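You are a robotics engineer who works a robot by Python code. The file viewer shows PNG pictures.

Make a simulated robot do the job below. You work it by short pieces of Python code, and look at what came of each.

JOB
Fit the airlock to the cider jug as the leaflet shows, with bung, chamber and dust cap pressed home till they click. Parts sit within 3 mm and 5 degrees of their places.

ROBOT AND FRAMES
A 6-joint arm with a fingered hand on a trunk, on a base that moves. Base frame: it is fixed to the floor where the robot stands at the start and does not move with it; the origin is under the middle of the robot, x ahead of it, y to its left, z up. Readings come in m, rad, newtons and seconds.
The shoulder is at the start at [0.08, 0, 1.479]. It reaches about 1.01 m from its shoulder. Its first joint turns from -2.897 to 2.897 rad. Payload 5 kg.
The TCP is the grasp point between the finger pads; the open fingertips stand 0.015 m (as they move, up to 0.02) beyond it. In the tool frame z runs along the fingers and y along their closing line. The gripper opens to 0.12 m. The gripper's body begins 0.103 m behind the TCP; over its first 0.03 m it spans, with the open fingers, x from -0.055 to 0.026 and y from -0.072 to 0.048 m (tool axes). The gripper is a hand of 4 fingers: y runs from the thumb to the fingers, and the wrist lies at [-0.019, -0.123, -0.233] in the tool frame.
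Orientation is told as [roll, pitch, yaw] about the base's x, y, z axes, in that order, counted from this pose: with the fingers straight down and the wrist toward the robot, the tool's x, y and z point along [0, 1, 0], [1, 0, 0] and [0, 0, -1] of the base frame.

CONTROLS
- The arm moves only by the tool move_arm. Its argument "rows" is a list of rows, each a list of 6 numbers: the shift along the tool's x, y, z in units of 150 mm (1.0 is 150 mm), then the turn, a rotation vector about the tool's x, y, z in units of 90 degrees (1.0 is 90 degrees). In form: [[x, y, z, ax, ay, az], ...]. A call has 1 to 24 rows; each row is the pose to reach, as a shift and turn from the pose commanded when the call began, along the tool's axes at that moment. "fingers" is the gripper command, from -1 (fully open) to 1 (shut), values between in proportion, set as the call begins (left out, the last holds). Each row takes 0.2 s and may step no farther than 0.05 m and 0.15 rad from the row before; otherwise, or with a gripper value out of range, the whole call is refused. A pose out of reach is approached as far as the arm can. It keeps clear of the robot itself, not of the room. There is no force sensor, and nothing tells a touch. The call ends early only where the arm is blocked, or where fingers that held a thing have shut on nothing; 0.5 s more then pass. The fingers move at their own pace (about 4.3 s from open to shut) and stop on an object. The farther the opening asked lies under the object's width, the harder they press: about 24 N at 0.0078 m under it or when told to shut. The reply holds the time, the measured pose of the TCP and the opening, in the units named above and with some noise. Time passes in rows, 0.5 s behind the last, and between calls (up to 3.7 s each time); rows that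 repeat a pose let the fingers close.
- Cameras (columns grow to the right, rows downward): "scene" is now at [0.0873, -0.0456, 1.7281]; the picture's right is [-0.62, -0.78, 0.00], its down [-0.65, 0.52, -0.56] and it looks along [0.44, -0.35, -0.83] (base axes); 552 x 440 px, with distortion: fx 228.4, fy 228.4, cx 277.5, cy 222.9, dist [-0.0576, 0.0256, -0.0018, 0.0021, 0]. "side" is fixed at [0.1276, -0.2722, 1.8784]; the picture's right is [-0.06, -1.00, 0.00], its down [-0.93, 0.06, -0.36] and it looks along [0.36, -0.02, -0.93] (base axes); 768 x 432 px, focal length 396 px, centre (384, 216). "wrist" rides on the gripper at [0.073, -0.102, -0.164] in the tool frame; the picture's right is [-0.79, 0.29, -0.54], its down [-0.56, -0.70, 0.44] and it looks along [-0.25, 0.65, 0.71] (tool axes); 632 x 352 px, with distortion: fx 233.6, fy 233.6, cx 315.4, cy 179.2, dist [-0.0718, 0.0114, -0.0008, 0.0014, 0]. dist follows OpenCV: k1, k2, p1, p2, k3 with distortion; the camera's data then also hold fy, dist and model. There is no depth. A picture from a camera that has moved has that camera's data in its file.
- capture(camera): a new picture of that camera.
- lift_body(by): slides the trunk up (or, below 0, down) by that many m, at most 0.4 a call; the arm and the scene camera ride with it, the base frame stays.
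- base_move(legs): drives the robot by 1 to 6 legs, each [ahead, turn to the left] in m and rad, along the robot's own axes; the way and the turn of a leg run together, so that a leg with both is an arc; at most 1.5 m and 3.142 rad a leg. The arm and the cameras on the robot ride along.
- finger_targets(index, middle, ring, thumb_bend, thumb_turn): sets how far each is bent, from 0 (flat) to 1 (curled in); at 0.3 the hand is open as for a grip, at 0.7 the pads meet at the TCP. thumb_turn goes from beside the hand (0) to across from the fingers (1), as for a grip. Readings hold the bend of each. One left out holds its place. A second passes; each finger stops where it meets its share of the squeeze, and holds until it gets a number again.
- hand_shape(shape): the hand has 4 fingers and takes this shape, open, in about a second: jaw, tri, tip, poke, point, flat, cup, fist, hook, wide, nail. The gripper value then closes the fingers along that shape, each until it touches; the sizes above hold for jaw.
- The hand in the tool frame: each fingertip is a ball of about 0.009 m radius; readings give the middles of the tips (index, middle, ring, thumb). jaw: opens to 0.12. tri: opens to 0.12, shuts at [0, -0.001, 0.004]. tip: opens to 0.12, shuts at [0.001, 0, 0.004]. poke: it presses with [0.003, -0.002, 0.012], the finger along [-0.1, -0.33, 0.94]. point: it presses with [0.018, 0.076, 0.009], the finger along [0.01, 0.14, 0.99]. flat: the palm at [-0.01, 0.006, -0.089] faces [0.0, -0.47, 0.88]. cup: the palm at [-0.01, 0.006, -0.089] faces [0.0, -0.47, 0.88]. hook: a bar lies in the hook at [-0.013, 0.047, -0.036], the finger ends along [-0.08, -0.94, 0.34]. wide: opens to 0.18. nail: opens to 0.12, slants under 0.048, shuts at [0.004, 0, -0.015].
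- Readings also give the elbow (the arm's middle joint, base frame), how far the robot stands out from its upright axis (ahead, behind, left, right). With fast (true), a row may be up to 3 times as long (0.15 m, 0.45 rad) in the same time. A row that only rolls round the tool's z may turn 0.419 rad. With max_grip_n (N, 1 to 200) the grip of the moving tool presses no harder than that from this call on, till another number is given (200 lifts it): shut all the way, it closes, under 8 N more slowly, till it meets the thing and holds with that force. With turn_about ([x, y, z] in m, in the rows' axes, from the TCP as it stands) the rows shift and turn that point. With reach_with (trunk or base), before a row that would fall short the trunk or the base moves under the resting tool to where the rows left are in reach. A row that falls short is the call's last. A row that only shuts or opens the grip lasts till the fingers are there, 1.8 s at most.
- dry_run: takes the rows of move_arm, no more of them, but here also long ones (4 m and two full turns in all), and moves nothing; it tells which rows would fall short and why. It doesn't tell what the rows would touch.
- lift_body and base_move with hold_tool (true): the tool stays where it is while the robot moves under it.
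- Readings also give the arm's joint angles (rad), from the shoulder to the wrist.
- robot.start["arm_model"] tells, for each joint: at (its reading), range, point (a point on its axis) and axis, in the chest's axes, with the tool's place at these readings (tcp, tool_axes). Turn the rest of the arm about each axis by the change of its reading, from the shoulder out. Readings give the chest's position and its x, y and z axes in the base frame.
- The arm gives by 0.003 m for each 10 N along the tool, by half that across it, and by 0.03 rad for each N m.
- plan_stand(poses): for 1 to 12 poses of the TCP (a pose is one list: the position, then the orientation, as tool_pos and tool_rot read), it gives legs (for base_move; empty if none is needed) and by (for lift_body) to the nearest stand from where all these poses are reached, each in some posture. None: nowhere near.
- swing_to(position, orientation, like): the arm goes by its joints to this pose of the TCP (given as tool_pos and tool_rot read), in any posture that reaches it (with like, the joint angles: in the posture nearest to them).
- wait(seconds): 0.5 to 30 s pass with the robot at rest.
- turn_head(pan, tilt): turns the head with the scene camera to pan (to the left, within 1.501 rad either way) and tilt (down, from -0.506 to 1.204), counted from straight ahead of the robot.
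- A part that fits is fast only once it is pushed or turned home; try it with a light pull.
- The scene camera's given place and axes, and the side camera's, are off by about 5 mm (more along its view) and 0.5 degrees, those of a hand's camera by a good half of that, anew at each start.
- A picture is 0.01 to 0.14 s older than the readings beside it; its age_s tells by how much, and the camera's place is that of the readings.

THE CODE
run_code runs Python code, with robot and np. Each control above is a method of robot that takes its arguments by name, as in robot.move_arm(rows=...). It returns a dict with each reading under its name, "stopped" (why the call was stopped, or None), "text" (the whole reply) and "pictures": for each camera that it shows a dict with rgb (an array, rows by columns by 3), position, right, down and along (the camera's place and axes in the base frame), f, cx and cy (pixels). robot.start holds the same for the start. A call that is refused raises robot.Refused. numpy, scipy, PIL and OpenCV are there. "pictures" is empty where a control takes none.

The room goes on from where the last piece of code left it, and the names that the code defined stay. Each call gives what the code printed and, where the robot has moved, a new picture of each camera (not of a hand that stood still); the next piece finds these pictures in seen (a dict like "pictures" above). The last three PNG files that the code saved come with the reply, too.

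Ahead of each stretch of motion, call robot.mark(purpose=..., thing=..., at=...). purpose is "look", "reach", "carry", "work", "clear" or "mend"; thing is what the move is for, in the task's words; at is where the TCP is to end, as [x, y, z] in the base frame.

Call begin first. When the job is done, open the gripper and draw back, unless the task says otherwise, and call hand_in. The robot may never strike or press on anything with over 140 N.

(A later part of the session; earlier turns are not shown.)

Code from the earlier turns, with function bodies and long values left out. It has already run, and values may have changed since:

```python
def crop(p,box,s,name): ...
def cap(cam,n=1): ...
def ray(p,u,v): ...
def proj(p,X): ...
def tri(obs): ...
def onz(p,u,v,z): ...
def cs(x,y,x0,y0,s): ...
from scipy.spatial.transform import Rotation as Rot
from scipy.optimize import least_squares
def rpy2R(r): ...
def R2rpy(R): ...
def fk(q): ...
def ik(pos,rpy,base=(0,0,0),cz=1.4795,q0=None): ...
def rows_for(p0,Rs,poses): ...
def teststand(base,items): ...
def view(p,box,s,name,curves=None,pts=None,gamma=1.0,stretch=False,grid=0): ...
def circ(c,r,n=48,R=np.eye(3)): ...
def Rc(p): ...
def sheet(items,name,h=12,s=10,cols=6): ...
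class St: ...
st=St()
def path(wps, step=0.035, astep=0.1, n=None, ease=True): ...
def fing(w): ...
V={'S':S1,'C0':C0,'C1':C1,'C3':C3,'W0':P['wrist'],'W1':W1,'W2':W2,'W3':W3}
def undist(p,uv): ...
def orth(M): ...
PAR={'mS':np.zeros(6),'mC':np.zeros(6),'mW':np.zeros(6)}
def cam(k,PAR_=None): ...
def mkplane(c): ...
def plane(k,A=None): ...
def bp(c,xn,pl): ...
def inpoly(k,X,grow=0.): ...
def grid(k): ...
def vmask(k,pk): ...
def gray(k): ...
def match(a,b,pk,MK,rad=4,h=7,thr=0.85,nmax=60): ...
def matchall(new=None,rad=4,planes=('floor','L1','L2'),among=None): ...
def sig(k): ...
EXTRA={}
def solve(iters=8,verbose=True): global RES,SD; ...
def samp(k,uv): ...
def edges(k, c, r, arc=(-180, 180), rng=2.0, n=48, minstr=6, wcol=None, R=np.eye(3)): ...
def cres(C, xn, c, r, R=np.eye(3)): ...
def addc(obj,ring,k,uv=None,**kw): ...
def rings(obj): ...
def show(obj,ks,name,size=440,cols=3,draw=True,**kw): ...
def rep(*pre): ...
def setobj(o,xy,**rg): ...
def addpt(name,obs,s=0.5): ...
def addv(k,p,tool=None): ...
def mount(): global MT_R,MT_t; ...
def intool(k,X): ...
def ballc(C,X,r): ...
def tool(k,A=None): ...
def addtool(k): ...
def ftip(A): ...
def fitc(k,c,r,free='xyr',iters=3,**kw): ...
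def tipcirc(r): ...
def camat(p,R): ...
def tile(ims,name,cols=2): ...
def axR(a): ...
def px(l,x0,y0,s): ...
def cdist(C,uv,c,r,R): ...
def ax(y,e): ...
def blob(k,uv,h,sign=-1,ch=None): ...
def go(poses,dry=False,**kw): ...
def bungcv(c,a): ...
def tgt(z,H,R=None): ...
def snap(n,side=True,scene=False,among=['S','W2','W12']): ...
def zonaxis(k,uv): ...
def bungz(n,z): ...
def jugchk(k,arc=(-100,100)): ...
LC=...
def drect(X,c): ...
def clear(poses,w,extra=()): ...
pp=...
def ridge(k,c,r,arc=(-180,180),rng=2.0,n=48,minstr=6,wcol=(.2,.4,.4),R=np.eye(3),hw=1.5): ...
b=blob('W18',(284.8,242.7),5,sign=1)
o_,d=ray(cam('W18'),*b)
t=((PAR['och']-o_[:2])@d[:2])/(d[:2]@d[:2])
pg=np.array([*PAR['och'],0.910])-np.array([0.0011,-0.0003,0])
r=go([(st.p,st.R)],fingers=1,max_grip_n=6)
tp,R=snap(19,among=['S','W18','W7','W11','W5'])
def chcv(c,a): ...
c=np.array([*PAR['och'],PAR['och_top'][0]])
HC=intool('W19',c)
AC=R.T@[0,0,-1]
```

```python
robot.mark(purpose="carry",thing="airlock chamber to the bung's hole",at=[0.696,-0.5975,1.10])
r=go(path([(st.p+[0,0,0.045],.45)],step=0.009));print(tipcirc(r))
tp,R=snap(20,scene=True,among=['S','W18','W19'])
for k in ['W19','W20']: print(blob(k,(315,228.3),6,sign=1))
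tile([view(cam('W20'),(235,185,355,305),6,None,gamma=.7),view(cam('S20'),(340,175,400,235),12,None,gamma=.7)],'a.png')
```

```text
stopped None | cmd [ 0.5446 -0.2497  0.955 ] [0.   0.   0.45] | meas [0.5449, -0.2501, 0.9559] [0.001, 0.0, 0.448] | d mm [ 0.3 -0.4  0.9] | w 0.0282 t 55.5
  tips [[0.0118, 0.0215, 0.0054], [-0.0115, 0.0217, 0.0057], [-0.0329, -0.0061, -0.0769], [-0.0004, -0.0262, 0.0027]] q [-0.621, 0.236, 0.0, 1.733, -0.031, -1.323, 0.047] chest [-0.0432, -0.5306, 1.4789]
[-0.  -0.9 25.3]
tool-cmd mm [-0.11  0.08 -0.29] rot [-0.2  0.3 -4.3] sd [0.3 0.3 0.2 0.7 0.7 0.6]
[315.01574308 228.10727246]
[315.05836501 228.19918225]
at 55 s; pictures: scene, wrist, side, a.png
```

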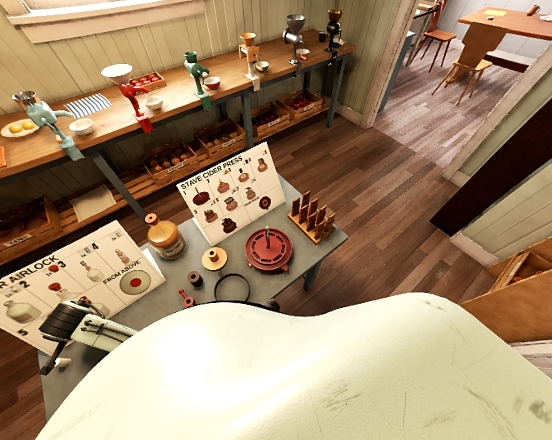

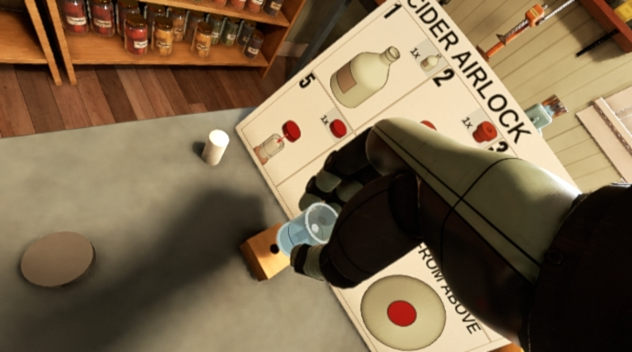

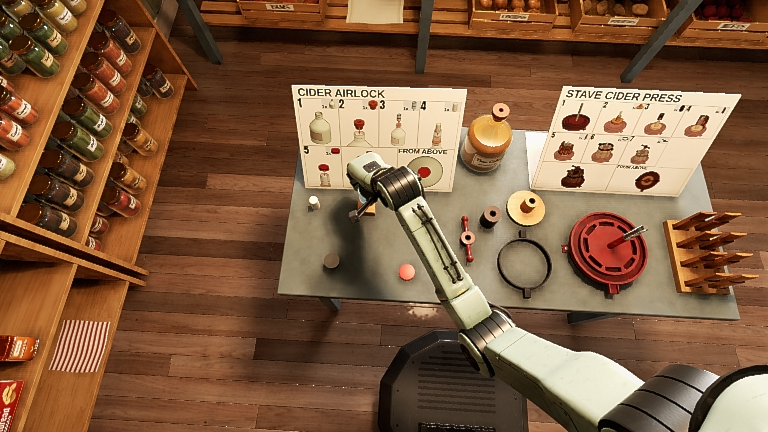

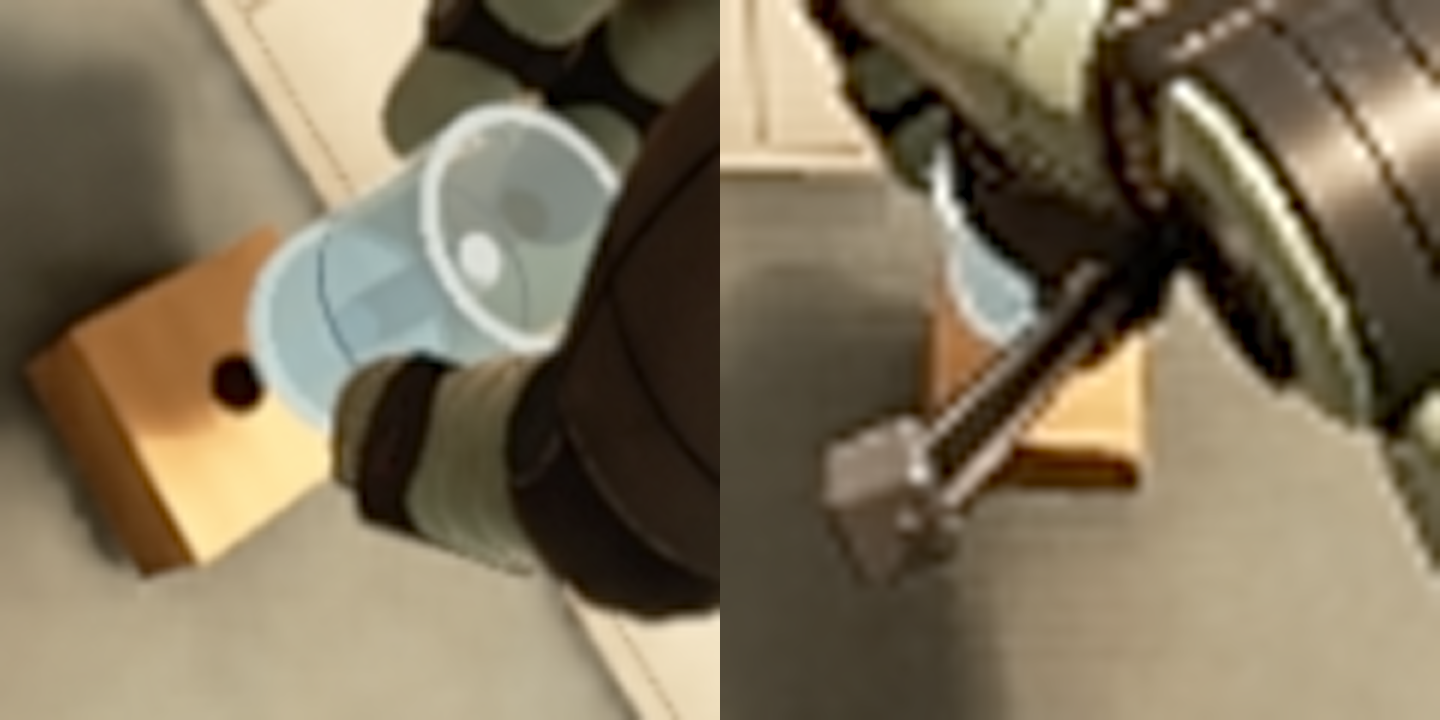

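```python
pp=path([([0.546,-0.33,1.03],.45),([0.60,-0.53,1.15],.45),([0.695,-0.5975,1.172],.45)],step=0.029)
ex=[(0,0,.04,.02),(0,0,.07,.006)]
print(len(pp),clear(pp,0.03,ex),go(pp,dry=True))
r=go(pp);print(tipcirc(r))
tp,R=snap(21,scene=True,among=['S','W2','W12','W13'])
print(blob('W21',(315,228.3),6,sign=1))
tile([view(cam('W21'),(225,185,355,305),6,None,gamma=.8),view(cam('S21'),(480,65,545,130),11,None,gamma=.8)],'a.png')
view(cam('C21'),(115,185,170,240),14,'b.png')
```

```text
18 (np.float64(0.061), 0) every row is in reach
fingertips at the last pose, as now bent (base frame): [[0.709, -0.578, 1.167], [0.72, -0.599, 1.167], [0.704, -0.63, 1.249], [0.671, -0.609, 1.169]]
stopped None | cmd [ 0.695  -0.5975  1.172 ] [0.   0.   0.45] | meas [0.6959, -0.5974, 1.1713] [0.003, 0.002, 0.45] | d mm [ 0.9  0.1 -0.7] | w 0.0282 t 59.5
  tips [[0.0118, 0.0215, 0.0054], [-0.0115, 0.0217, 0.0057], [-0.0329, -0.0061, -0.0769], [-0.0004, -0.0262, 0.0027]] q [0.103, 0.724, 0.0, 1.607, 0.394, -1.784, -0.482] chest [-0.0429, -0.5309, 1.4789]
[-0.  -0.9 25.3]
tool-cmd mm [ 0.46 -0.75 -0.38] rot [ 0.5  3.3 -2. ] sd [0.2 0.2 0.3 0.6 0.5 0.5]
[314.87563773 228.08256402]
at 59 s; pictures: scene, wrist, side, a.png, b.png
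```

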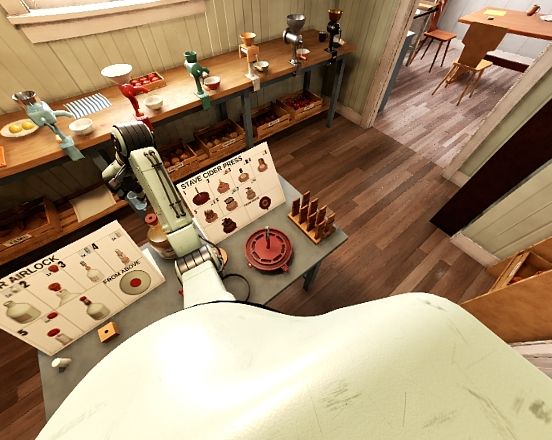

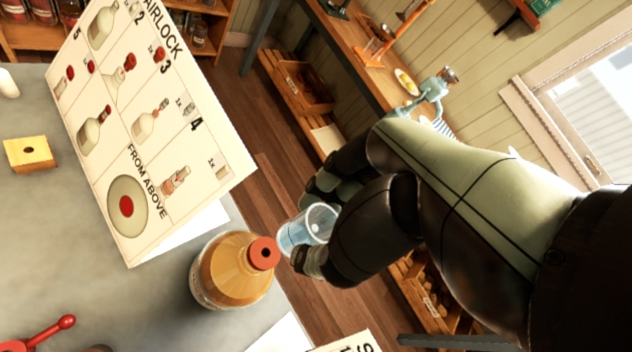

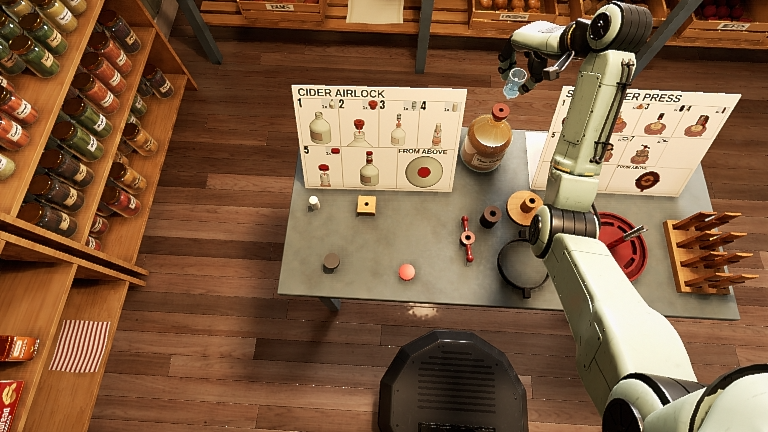

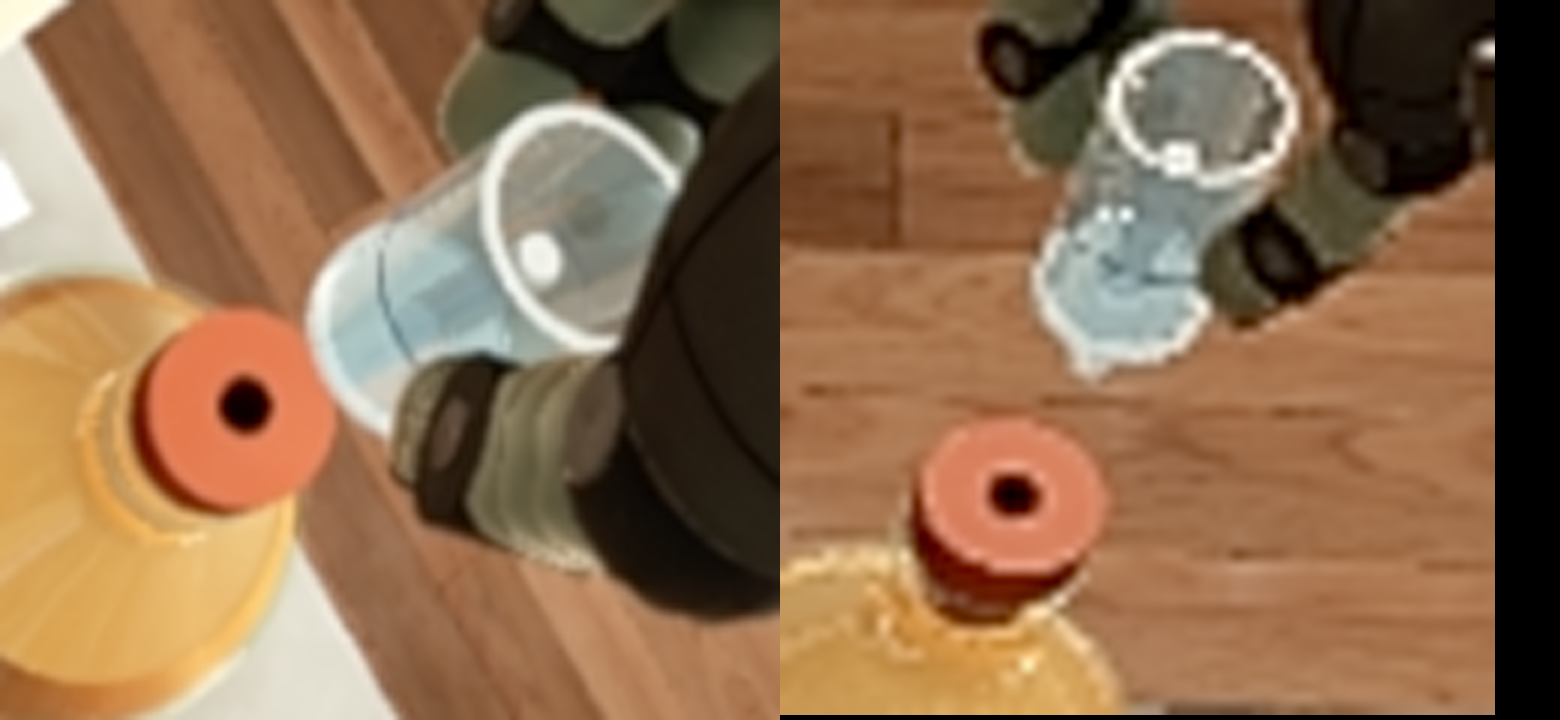

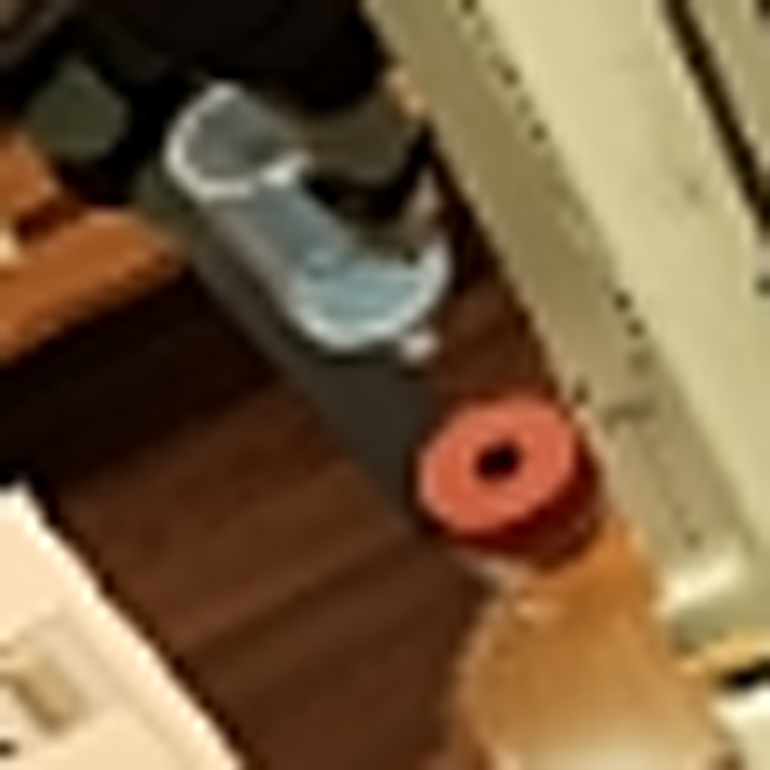

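```python
matchall(new=['C21'],rad=3,among=['S','W2','W12','W21','C3','C0']);solve(2,False)
Xh=[*PAR['ojug'],1.0594]
addpt('hole',{k:blob(k,proj(cam(k),Xh)[0],h) for k,h in [('W21',8),('W17',10),('W15',10),('S21',5),('C21',3)]},s=0.2)
addc('jug','cider','W21',arc=(-100,100),wcol=[0,.7,.7],n=72)
EXTRA['onaxis']=(['xhole','ojug'],lambda A:(A['xhole'][:2]-A['ojug'])*1000,1,.3)
solve(3,False);rep('xhole','ojug')
# reference look of the chamber's floor ring, from the views in the block
def fitring(k,c,r,free,**kw):
    x0=np.r_[c,r];idx=['xyzr'.index(a) for a in free];C=cam(k)
    for it in range(3):
        uv=ridge(k,x0[:3],x0[3],**kw)
        def f(d):
            y=x0.copy();y[idx]+=d*.001;return cdist(C,uv,y[:3],y[3],np.eye(3))
        x0[idx]+=least_squares(f,np.zeros(len(idx)),loss='soft_l1',f_scale=.2).x*.001
    return x0.round(4),len(uv)
for k in ['W18','W7','W11','S']: print(k,fitring(k,[*PAR['och'],.872],.0168,'z',arc=(-80,80)))
def fitch(n,x0,useS=True,zs=0.3):
    tp,R=tool(f'W{n}');x0=np.array(x0,float);z0=x0[2];sc=np.array([.001]*3+[.02]*2)
    def pose(x):
        a=R@np.array([x[3],x[4],1.]);return tp+R@x[:3],a/np.linalg.norm(a)
    W=cam(f'W{n}')
    for it in range(3):
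        c,a=pose(x0);Ra=axR(a);E=[]
        L=[(f'W{n}',0,.0168,dict(arc=(-175,30)),1),(f'W{n}',.0296,.0181,dict(arc=(-75,0),wcol=(-.3,-.5,-.2),minstr=4),1),(f'W{n}',DB,.0168,dict(arc=(-85,10)),.7)]
        if useS: L+=[(f'S{n}',0,.0168,dict(arc=[(-180,-25),(25,180)],rng=1.5),1),(f'S{n}',DB,.0168,dict(arc=[(-85,-20),(20,75)],rng=1.5),.7)]
        for k,d,rr,kw,w in L: E.append((cam(k),d,rr,w,ridge(k,c+a*d,rr,R=Ra,**kw)))
        b=blob(f'W{n}',proj(W,c+a*.0146)[0],6,sign=1)
        def f(d_):
            x=x0+d_*sc;c,a=pose(x);Ra=axR(a)
            return np.concatenate([w*cdist(C,uv,c+a*d,rr,Ra) for C,d,rr,w,uv in E if len(uv)]+[1.5*(proj(W,c+a*.0146)[0]-b),[(x[2]-z0)*1000*.3/zs]])
        s=least_squares(f,np.zeros(5),loss='soft_l1',f_scale=.3);x0=x0+s.x*sc
    c,a=pose(x0);print(n,'in tool',(x0*1000).round(1),'n',[len(e[-1]) for e in E],'res',np.median(np.abs(s.fun)).round(2),'rim',c.round(4),'axis',a.round(4),'tip',(c+a*.08).round(4))
    return x0,c,a
DB=.0535
for n,u_ in [(19,False),(20,False),(21,False),(21,True)]: xc,c,a=fitch(n,[0,0,-.0157,0,0],u_)
cv=chcv(c,a)+[circ(PAR['xhole'],.0057,16)]
tile([view(cam('W21'),(245,190,345,280),7,None,curves=cv,gamma=.8),view(cam('S21'),(487,65,535,120),12,None,curves=cv,gamma=.8),view(cam('C21'),(122,188,162,228),15,None,curves=cv)],'a.png',3)
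```

```text
ojug [ 696.9 -597.8] +- [0.5 0.3]
ojug_cider [966.8  48.2] +- [1.1 0.4]
ojug_base [842.  60.] +- [1000. 1000.]
xhole [ 697.  -597.8 1058.9] +- [0.5 0.3 0.8]
W18 (array([ 0.5456, -0.25  ,  0.8724,  0.0168]), 22)
W7 (array([ 0.5456, -0.25  ,  0.8725,  0.0168]), 21)
W11 (array([ 0.5456, -0.25  ,  0.8727,  0.0168]), 22)
S (array([ 0.5456, -0.25  ,  0.874 ,  0.0168]), 17)
19 in tool [ -0.2  -0.5 -15.7 -26.8   7.3] n [12, 3, 2] res 0.13 rim [ 0.544  -0.2508  0.9255] axis [ 0.0183 -0.021  -0.9996] tip [ 0.5455 -0.2525  0.8455]
20 in tool [ -0.4  -0.2 -15.7 -24.1   2. ] n [13, 3, 1] res 0.13 rim [ 0.5445 -0.25    0.9704] axis [ 0.0119 -0.0211 -0.9997] tip [ 0.5455 -0.2517  0.8904]
21 in tool [ -0.3  -0.1 -15.7   4.3  10.9] n [14, 4, 6] res 0.14 rim [ 0.6955 -0.5986  1.1873] axis [ 0.0046  0.0091 -0.9999] tip [ 0.6959 -0.5978  1.1073]
21 in tool [ -0.3  -0.4 -16.1 -10.6   0. ] n [13, 4, 6, 41, 17] res 0.14 rim [ 0.6952 -0.5987  1.1877] axis [ 0.0013 -0.009  -1.    ] tip [ 0.6953 -0.5994  1.1077]
at 59 s; pictures: none, as the robot has not moved
```

```python
def fitch(n,x0,useS=True,zs=0.3):
    global EE
    tp,R=tool(f'W{n}');x0=np.array(x0,float);z0=x0[2];sc=np.array([.001]*3+[.02]*2)
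    def pose(x):
        a=R@np.array([x[3],x[4],1.]);return tp+R@x[:3],a/np.linalg.norm(a)
    W=cam(f'W{n}')
    for it in range(3):
        c,a=pose(x0);Ra=axR(-a);E=[]
        L=[(f'W{n}',0,.0168,dict(arc=(-175,40),hw=2.2),1),(f'W{n}',.0296,.0181,dict(arc=(-70,-5),wcol=(-.3,-.5,-.2),minstr=4,n=72),1),(f'W{n}',DB,.0168,dict(arc=(-85,10),hw=2.0),.7)]
        if useS: L+=[(f'S{n}',0,.0168,dict(arc=[(-180,-25),(25,180)],rng=1.5),1),(f'S{n}',DB,.0168,dict(arc=[(-85,-20),(20,75)],rng=1.5),.7)]
        for k,d,rr,kw,w in L: E.append((cam(k),d,rr,w,ridge(k,c+a*d,rr,R=Ra,**kw)))
        b=blob(f'W{n}',proj(W,c+a*.0146)[0],6,sign=1)
        def f(d_):
            x=x0+d_*sc;c,a=pose(x);Ra=axR(a)
            return np.concatenate([w*cdist(C,uv,c+a*d,rr,Ra) for C,d,rr,w,uv in E if len(uv)]+[1.5*(proj(W,c+a*.0146)[0]-b),[(x[2]-z0)*1000*.3/zs]])
        s=least_squares(f,np.zeros(5),loss='soft_l1',f_scale=.3);x0=x0+s.x*sc
    EE=E
    c,a=pose(x0);print(n,'in tool',(x0*1000).round(1),'n',[len(e[-1]) for e in E],'res',np.median(np.abs(s.fun)).round(2),'rim',c.round(4),'axis',a.round(4),'tip',(c+a*.08).round(4))
    return x0,c,a
DB=.053
for n,u_ in [(19,False),(20,False),(21,False),(21,True)]: xc,c,a=fitch(n,[0,0,-.0157,0,0],u_)
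cv=chcv(c,a)[:4]+[circ(c+a*.079,.004,16),circ(PAR['xhole'],.0057,16)]
tile([view(cam('W21'),(255,190,345,280),7,None,curves=cv,gamma=.8),view(cam('S21'),(487,65,535,120),12,None,curves=cv,gamma=.8),view(cam('C21'),(122,188,162,228),15,None,curves=cv),view(cam('S21'),(500,86,520,106),30,None,curves=cv)],'d.png',2)
```

```text
19 in tool [ -0.1  -0.6 -15.9  -4.6  10.3] n [29, 10, 10] res 0.15 rim [ 0.5439 -0.2507  0.9257] axis [ 0.0114  0.0003 -0.9999] tip [ 0.5448 -0.2507  0.8457]
20 in tool [ -0.1  -0.3 -15.9  -9.8  -2.8] n [29, 9, 10] res 0.11 rim [ 0.5443 -0.2498  0.9706] axis [ 0.0014 -0.0103 -0.9999] tip [ 0.5444 -0.2506  0.8906]
21 in tool [ -0.1  -0.3 -16.   -6.   -4.1] n [29, 8, 10] res 0.09 rim [ 0.6952 -0.5985  1.1877] axis [-0.0044 -0.0065 -1.    ] tip [ 0.6948 -0.5991  1.1077]
21 in tool [  0.1  -0.7 -16.7  -8.   -5.9] n [29, 8, 10, 42, 17] res 0.13 rim [ 0.6947 -0.5985  1.1883] axis [-0.0052 -0.0092 -0.9999] tip [ 0.6943 -0.5993  1.1083]
at 59 s; pictures: d.png
```

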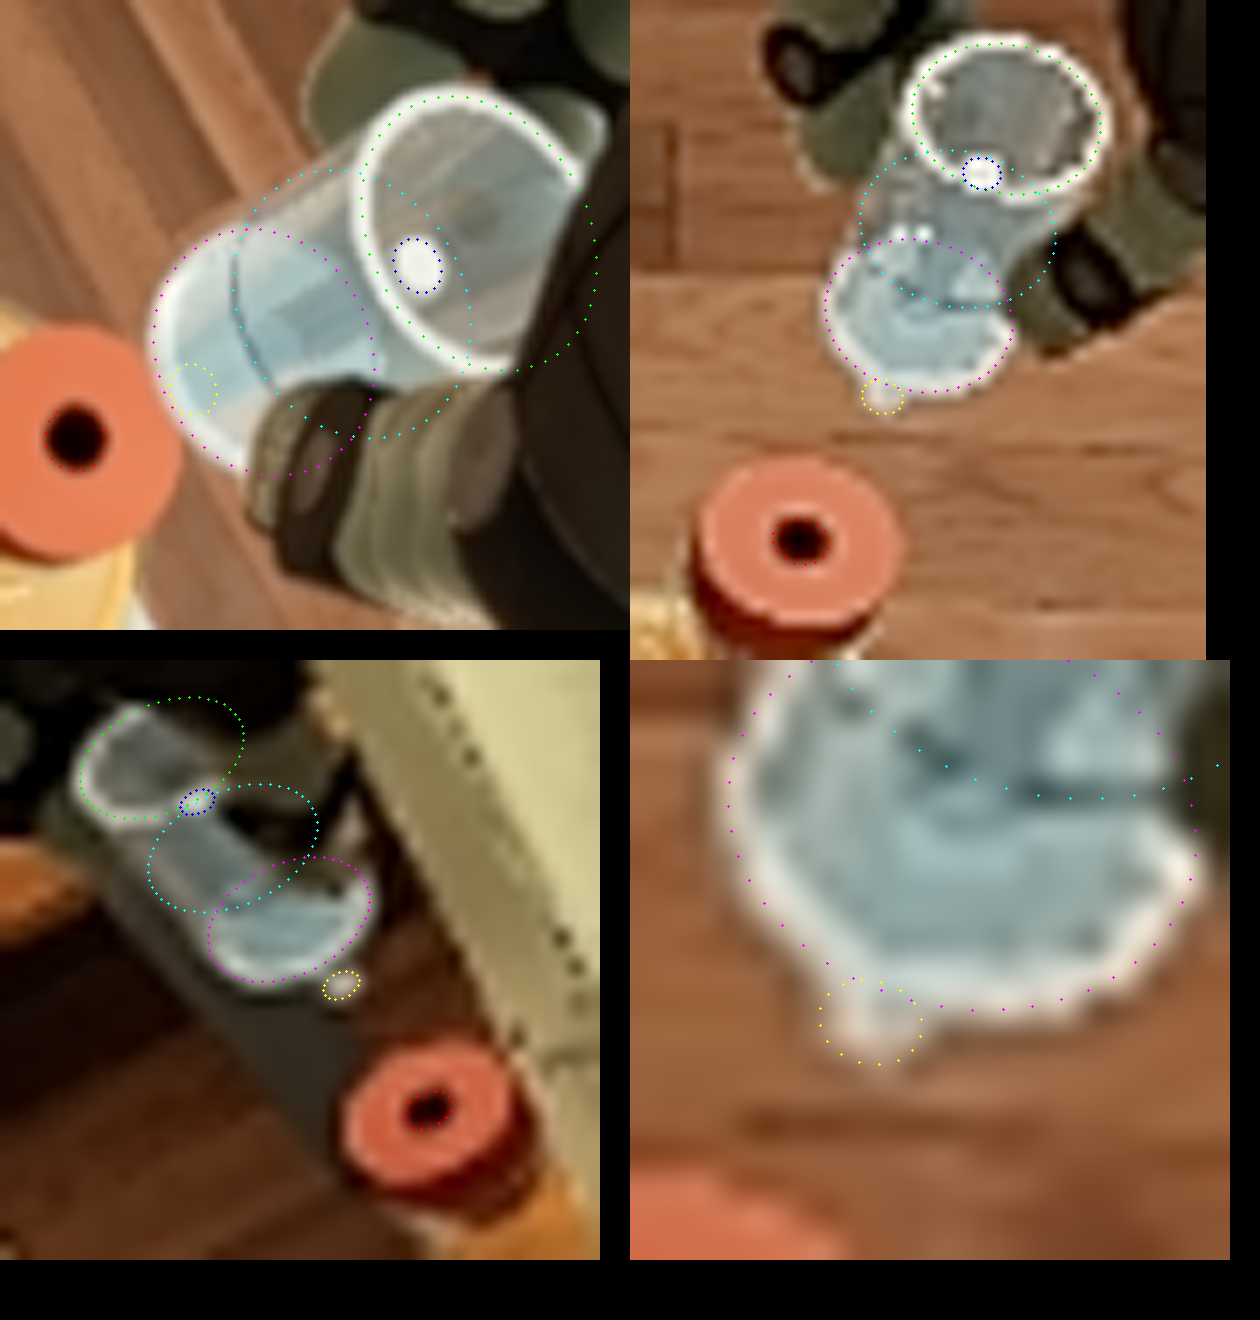

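```python
def place(n,c,a,X,d,gain=1.0):
    # commanded pose that puts the point c+a*d (seen in view n) at X with the axis plumb
    cp,cR=V[f'W{n}']['cmd'];Q=Rot.from_rotvec(gain*np.cross(a,[0,0,-1])).as_matrix()
    return np.array(X)-Q@(c+a*d-cp),Q@cR
c=np.array([0.6949,-0.5985,1.188]);a=np.array([-0.004,-0.007,-1.])
H=PAR['xhole'].copy()
p,Rn=place(21,c,a,H+[0,0,0.006],0.079)
r=go(path([(p+[0,0,.015],Rn),(p,Rn)],step=0.012))
tp,R=snap(22,scene=True,among=['S','W12','W13','W21'])
for u_ in (False,True): xc,c,a=fitch(22,[0,0,-.016,0,0],u_)
print(PAR['xhole'])
cv=chcv(c,a)[:4]+[circ(c+a*.079,.004,16),circ(PAR['xhole'],.0057,16)]
tile([view(cam('W22'),(255,190,345,280),7,None,gamma=.8),view(cam('S22'),(484,78,530,124),14,None,gamma=.8),view(cam('C22'),(130,195,166,231),17,None),view(cam('S22'),(492,96,512,116),30,None,curves=cv)],'e.png',2)
```

```text
stopped None | cmd [ 0.6972 -0.5967  1.1279] [ 0.005 -0.007  0.45 ] | meas [0.6962, -0.5963, 1.1278] [0.004, -0.007, 0.448] | d mm [-1.   0.4 -0.1] | w 0.0282 t 60.9
  tips [[0.0118, 0.0215, 0.0054], [-0.0115, 0.0217, 0.0057], [-0.0329, -0.0061, -0.0769], [-0.0004, -0.0262, 0.0027]] q [0.103, 0.66, 0.0, 1.578, 0.394, -1.689, -0.515] chest [-0.0431, -0.5309, 1.4789]
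tool-cmd mm [-0.25  0.36  0.18] rot [-1.8 -1.1 -3.5] sd [0.2 0.2 0.2 0.6 0.5 0.5]
22 in tool [ -0.1  -0.4 -16.1  -8.2   0.1] n [29, 9, 5] res 0.1 rim [ 0.6965 -0.5966  1.1442] axis [ 0.0088 -0.0021 -1.    ] tip [ 0.6972 -0.5968  1.0642]
22 in tool [  0.   -0.5 -16.3  -6.9  -3. ] n [29, 9, 6, 42, 17] res 0.1 rim [ 0.6963 -0.5966  1.1444] axis [ 0.0054 -0.0023 -1.    ] tip [ 0.6968 -0.5968  1.0644]
[ 0.69698091 -0.5977485   1.05889101]
at 61 s; pictures: scene, wrist, side, e.png
```

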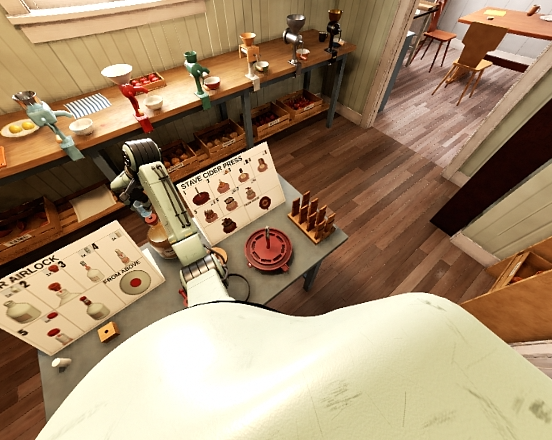

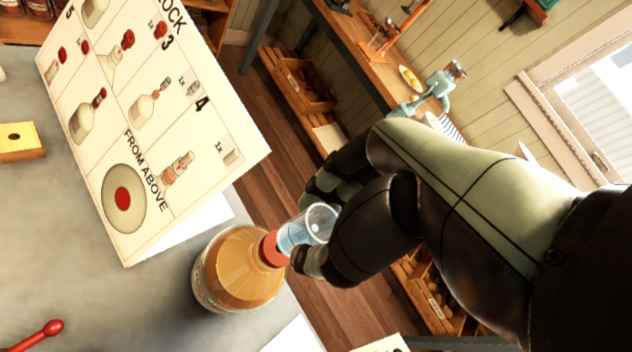

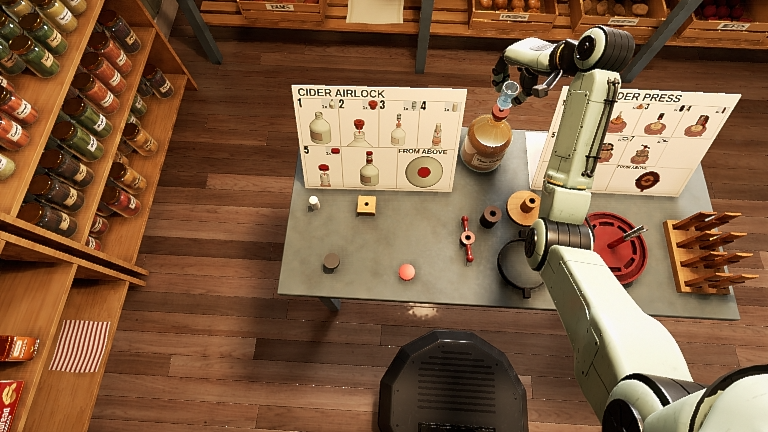

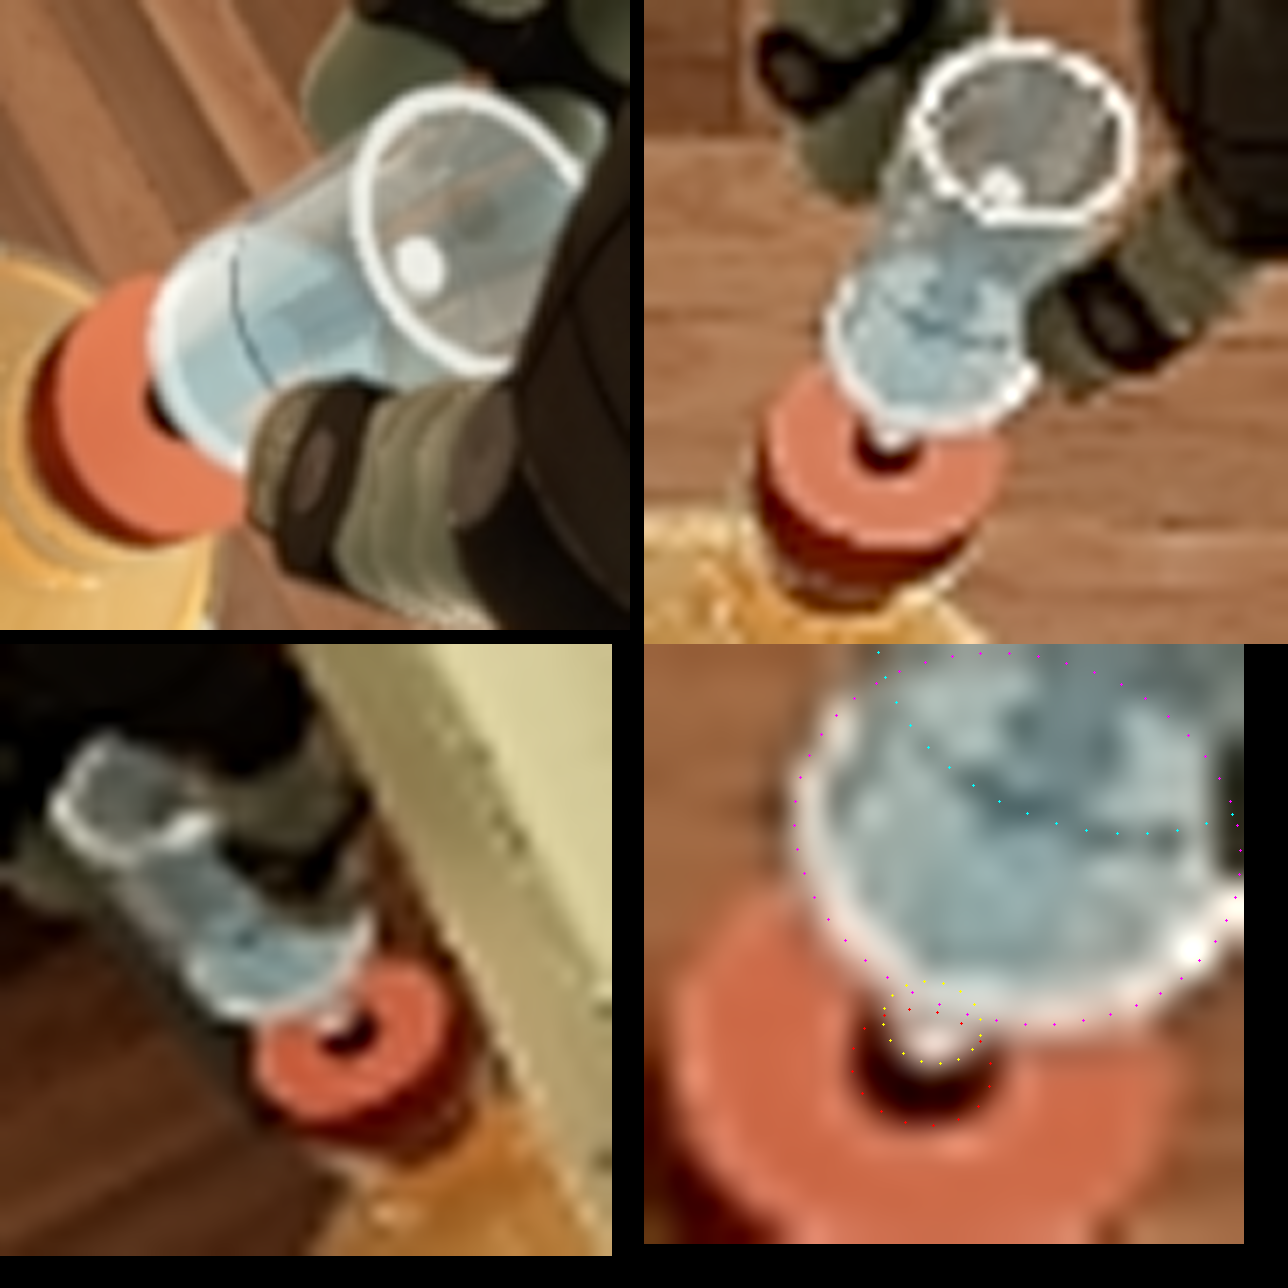

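```python
p=st.p+[0,-0.0008,0]
r=go(path([(p+[0,0,-.003],st.R),(p+[0,0,-.012],st.R)],n=5))
tp,R=snap(23,among=['S','W13','W21','W22'])
xc,c,a=fitch(23,[0,0,-.016,0,0],True,zs=1)
if abs(xc[2]+.0163)<0.0012 and abs((tp-st.p)[2])<0.001 and np.abs(a[:2]).max()<0.025:
    r=go(path([([*st.p[:2],1.1015],st.R)],n=4))
    tp,R=snap(24,among=['S','W13','W21','W23'])
    xc,c,a=fitch(24,[0,0,-.016,0,0],True,zs=1);n=24
else: n=23
tile([view(cam(f'W{n}'),(255,190,345,280),7,None,gamma=.8),view(cam(f'S{n}'),(484,80,530,126),14,None,gamma=.8)],'f.png',2)
```

```text
stopped None | cmd [ 0.6972 -0.5975  1.1159] [ 0.005 -0.007  0.45 ] | meas [0.6984, -0.599, 1.1143] [0.004, -0.007, 0.448] | d mm [ 1.2 -1.5 -1.6] | w 0.0282 t 62.2
  tips [[0.0118, 0.0215, 0.0054], [-0.0115, 0.0217, 0.0057], [-0.0329, -0.0061, -0.0769], [-0.0004, -0.0262, 0.0027]] q [0.105, 0.644, 0.0, 1.564, 0.394, -1.663, -0.527] chest [-0.0431, -0.5308, 1.4789]
tool-cmd mm [-0.09  0.35 -0.74] rot [-0.4 -0.7 -3. ] sd [0.2 0.2 0.2 0.6 0.5 0.5]
23 in tool [  0.3  -1.1 -17.3  -9.9  -6.1] n [29, 8, 6, 42, 17] res 0.1 rim [ 0.6958 -0.5974  1.1324] axis [ 0.0035 -0.005  -1.    ] tip [ 0.6961 -0.5978  1.0524]
stopped None | cmd [ 0.6972 -0.5975  1.1015] [ 0.005 -0.007  0.45 ] | meas [0.6988, -0.5974, 1.1014] [0.004, -0.007, 0.448] | d mm [ 1.6  0.1 -0.1] | w 0.0282 t 63.4
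  tips [[0.0118, 0.0215, 0.0054], [-0.0115, 0.0217, 0.0057], [-0.0329, -0.0061, -0.0769], [-0.0004, -0.0262, 0.0027]] q [0.105, 0.628, 0.0, 1.55, 0.393, -1.635, -0.539] chest [-0.0432, -0.5308, 1.4789]
tool-cmd mm [0.15 0.61 0.13] rot [-1.4 -0.7 -3.1] sd [0.2 0.2 0.2 0.6 0.5 0.5]
24 in tool [  0.3  -1.1 -17.2  -7.9  -6.4] n [29, 9, 7, 41, 17] res 0.1 rim [ 0.6961 -0.5971  1.1188] axis [ 0.0024 -0.0043 -1.    ] tip [ 0.6963 -0.5975  1.0388]
at 63 s; pictures: scene, wrist, side, f.png
```

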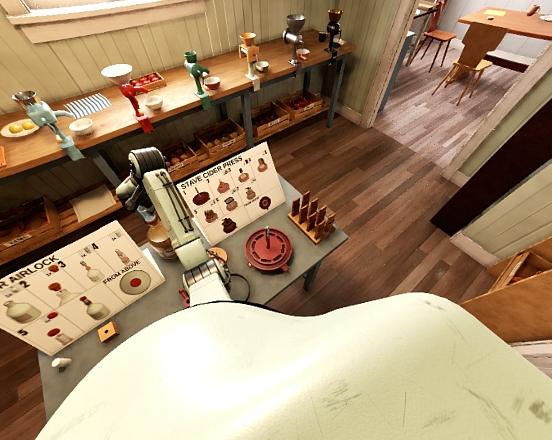

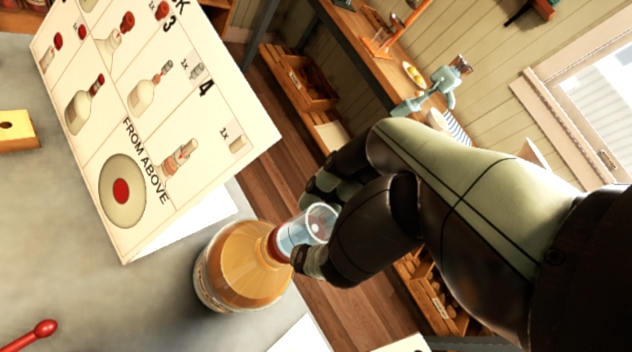

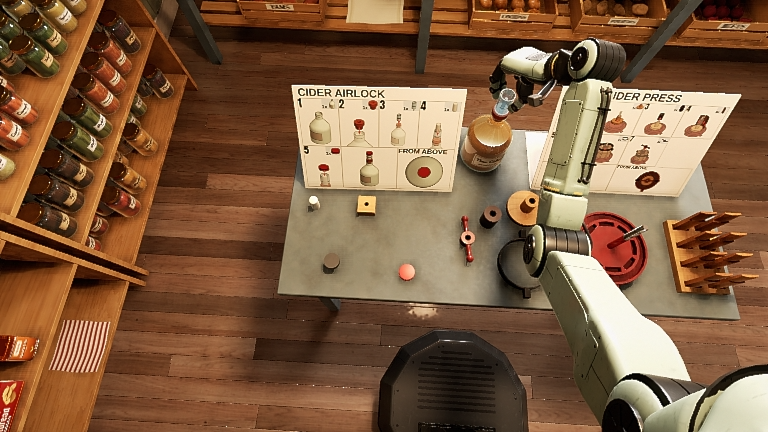

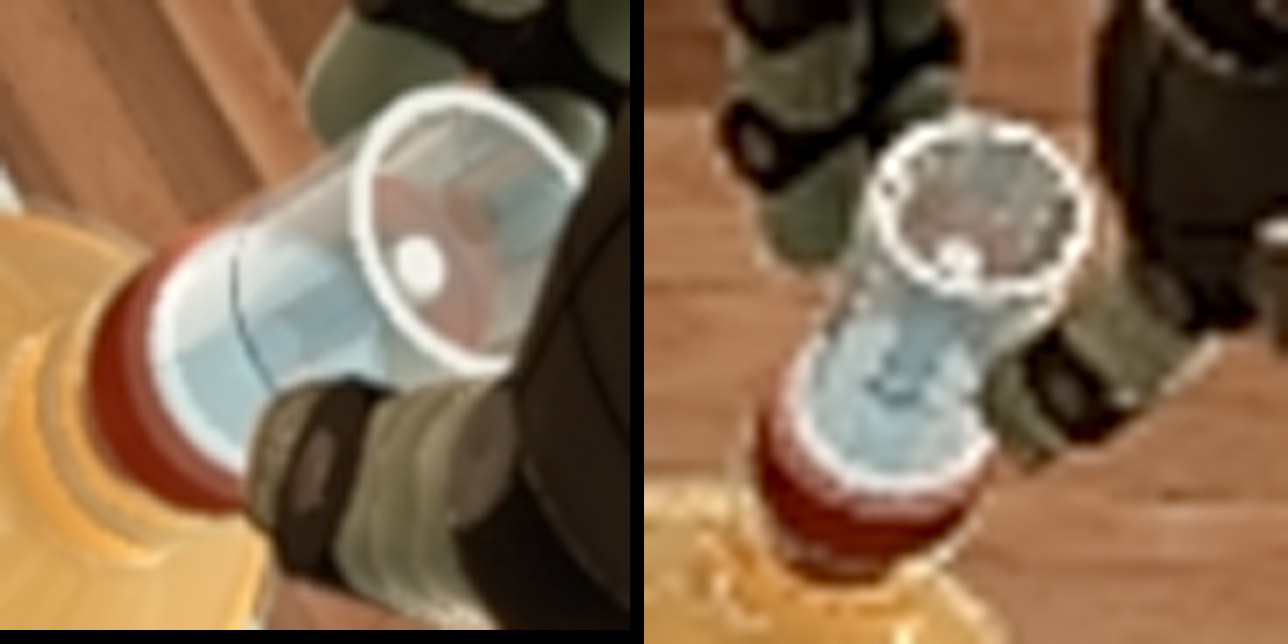

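```python
robot.mark(purpose="work",thing="press the chamber home",at=[0.697,-0.5975,1.097])
r=go(path([([0.6972,-0.5977,1.0895],st.R)],n=7),fingers=1,max_grip_n=16)
tp,R=snap(25,scene=True,among=['S','W13','W21','W24'])
xc,c,a=fitch(25,[0,0,-.0175,0,0],True,zs=2);n=25
print(zonaxis('W25',proj(cam('W25'),c)[0]),zonaxis('S25',proj(cam('S25'),c)[0]))
tile([view(cam(f'W{n}'),(255,190,345,280),7,None,gamma=.8),view(cam(f'S{n}'),(484,80,530,126),14,None,gamma=.8)],'a.png',2)
```

```text
stopped None | cmd [ 0.6972 -0.5977  1.0895] [ 0.005 -0.007  0.45 ] | meas [0.6957, -0.5994, 1.0967] [0.0, -0.013, 0.446] | d mm [-1.5 -1.7  7.2] | w 0.0267 t 65.0
  tips [[0.0108, 0.021, 0.0041], [-0.0108, 0.0203, 0.0055], [-0.034, -0.0048, -0.0774], [-0.0001, -0.0247, 0.0025]] q [0.105, 0.621, 0.0, 1.541, 0.393, -1.616, -0.546] chest [-0.0439, -0.5303, 1.4787]
tool-cmd mm [0.08 0.3  7.6 ] rot [-1.6 -7.9 -3.7] sd [0.2 0.2 0.2 0.6 0.5 0.5]
25 in tool [ -0.2  -0.3 -17.6  -2.8  -8.9] n [29, 8, 10, 41, 16] res 0.1 rim [ 0.6969 -0.5978  1.1147] axis [ 0.0051 -0.0011 -1.    ] tip [ 0.6973 -0.5979  1.0347]
(np.float64(1.1147), -0.0) (np.float64(1.1147), -0.0)
at 65 s; pictures: scene, wrist, side, a.png
```

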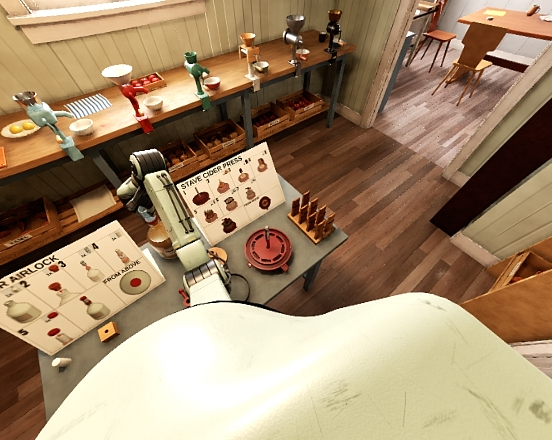

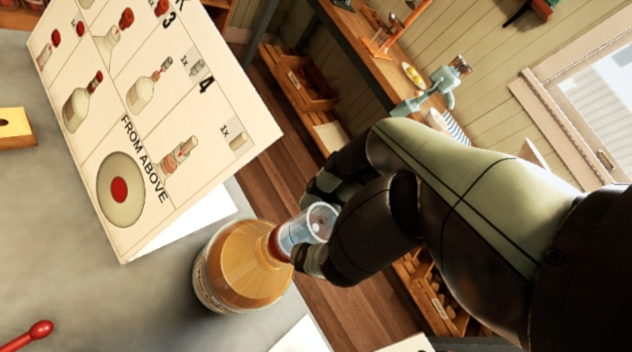

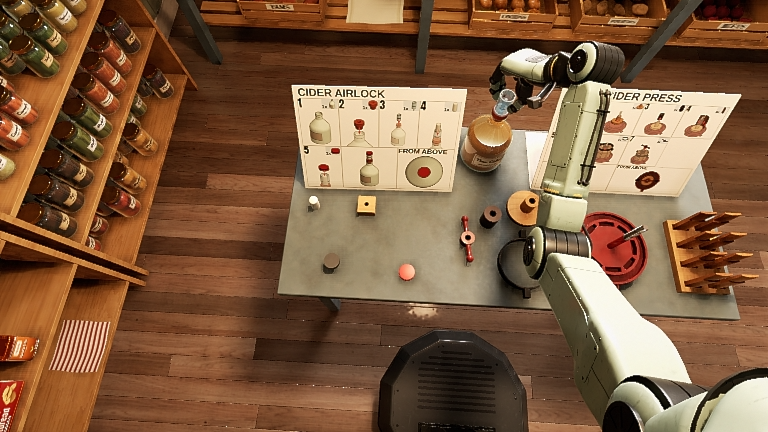

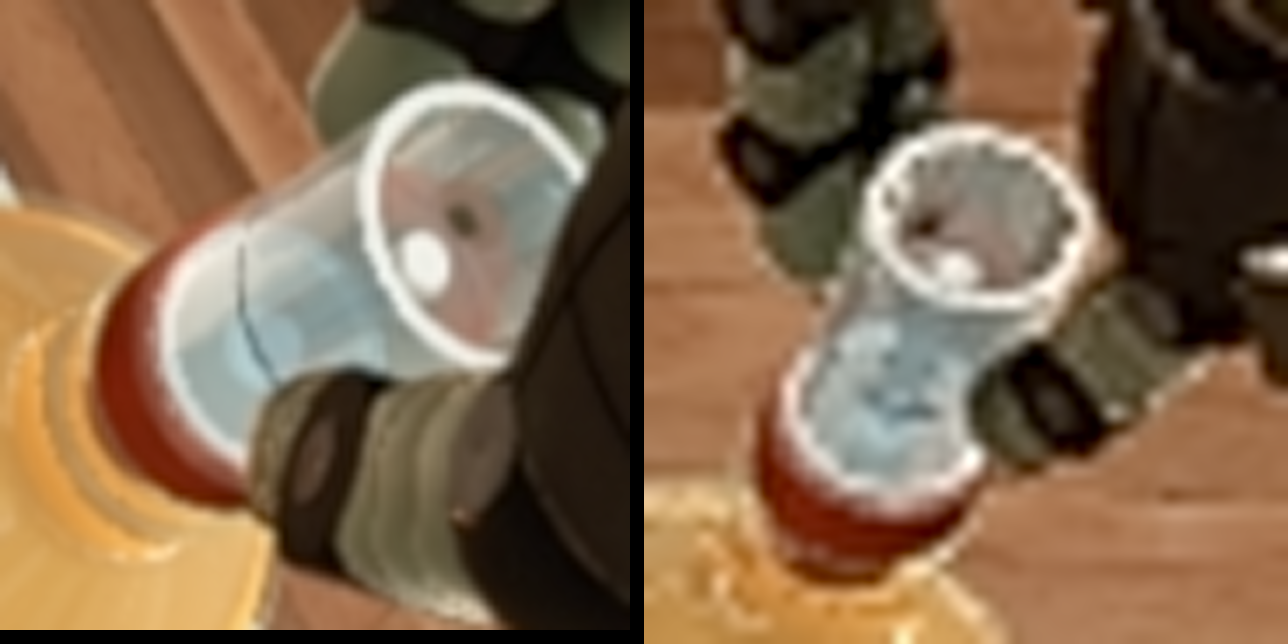

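```python
robot.mark(purpose="work",thing="light pull on the chamber",at=[0.697,-0.5975,1.099])
r=go(path([([0.6972,-0.5977,1.1008],st.R)],n=4),fingers=1,max_grip_n=6)
tp,R=snap(26,among=['S','W13','W21','W24'])
xc,c,a=fitch(26,[0,0,-.0165,0,0],True,zs=2);n=26
print([jugchk(k) for k in ['W21','W25','W26','S21','S25','S26']])
tile([view(cam(f'W{n}'),(255,190,345,280),7,None,gamma=.8),view(cam(f'S{n}'),(484,80,530,126),14,None,gamma=.8)],'a.png',2)
for k in ['W19','W20']: addc('float','top',k,n=24,wcol=[.3,.3,.6])
solve(3,False);rep('ofloat')
PAR['ofloat_bot']=np.array([.8404,.0112])
show('float',['W18','W19','W11','S'],'b.png',size=560,cols=2)
```

```text
stopped None | cmd [ 0.6972 -0.5977  1.1008] [ 0.005 -0.007  0.45 ] | meas [0.698, -0.5981, 1.0985] [0.004, -0.006, 0.446] | d mm [ 0.8 -0.4 -2.3] | w 0.0273 t 66.3
  tips [[0.011, 0.022, 0.0044], [-0.0112, 0.0222, 0.0051], [-0.0325, -0.0047, -0.0777], [0.0002, -0.0261, 0.004]] q [0.105, 0.625, 0.0, 1.546, 0.391, -1.63, -0.541] chest [-0.0419, -0.5301, 1.4785]
tool-cmd mm [ 0.71  0.44 -2.08] rot [-1.4  0.7 -4.5] sd [0.2 0.2 0.2 0.5 0.5 0.4]
26 in tool [ -0.   -0.9 -16.3  -2.5  -8.9] n [29, 9, 3, 41, 17] res 0.14 rim [ 0.697  -0.5977  1.115 ] axis [-0.0036 -0.0004 -1.    ] tip [ 0.6967 -0.5978  1.035 ]
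[array([ 0.18, -0.03]), array([0.11, 0.08]), array([0.21, 0.19]), array([-0.24, -0.06]), array([-0.32, -0.19]), array([-0.3 , -0.17])]
ofloat [ 559.7 -106.4] +- [0.5 0.4]
ofloat_top [886.3  11.4] +- [0.6 0.2]
at 66 s; pictures: scene, wrist, side, a.png, b.png
```

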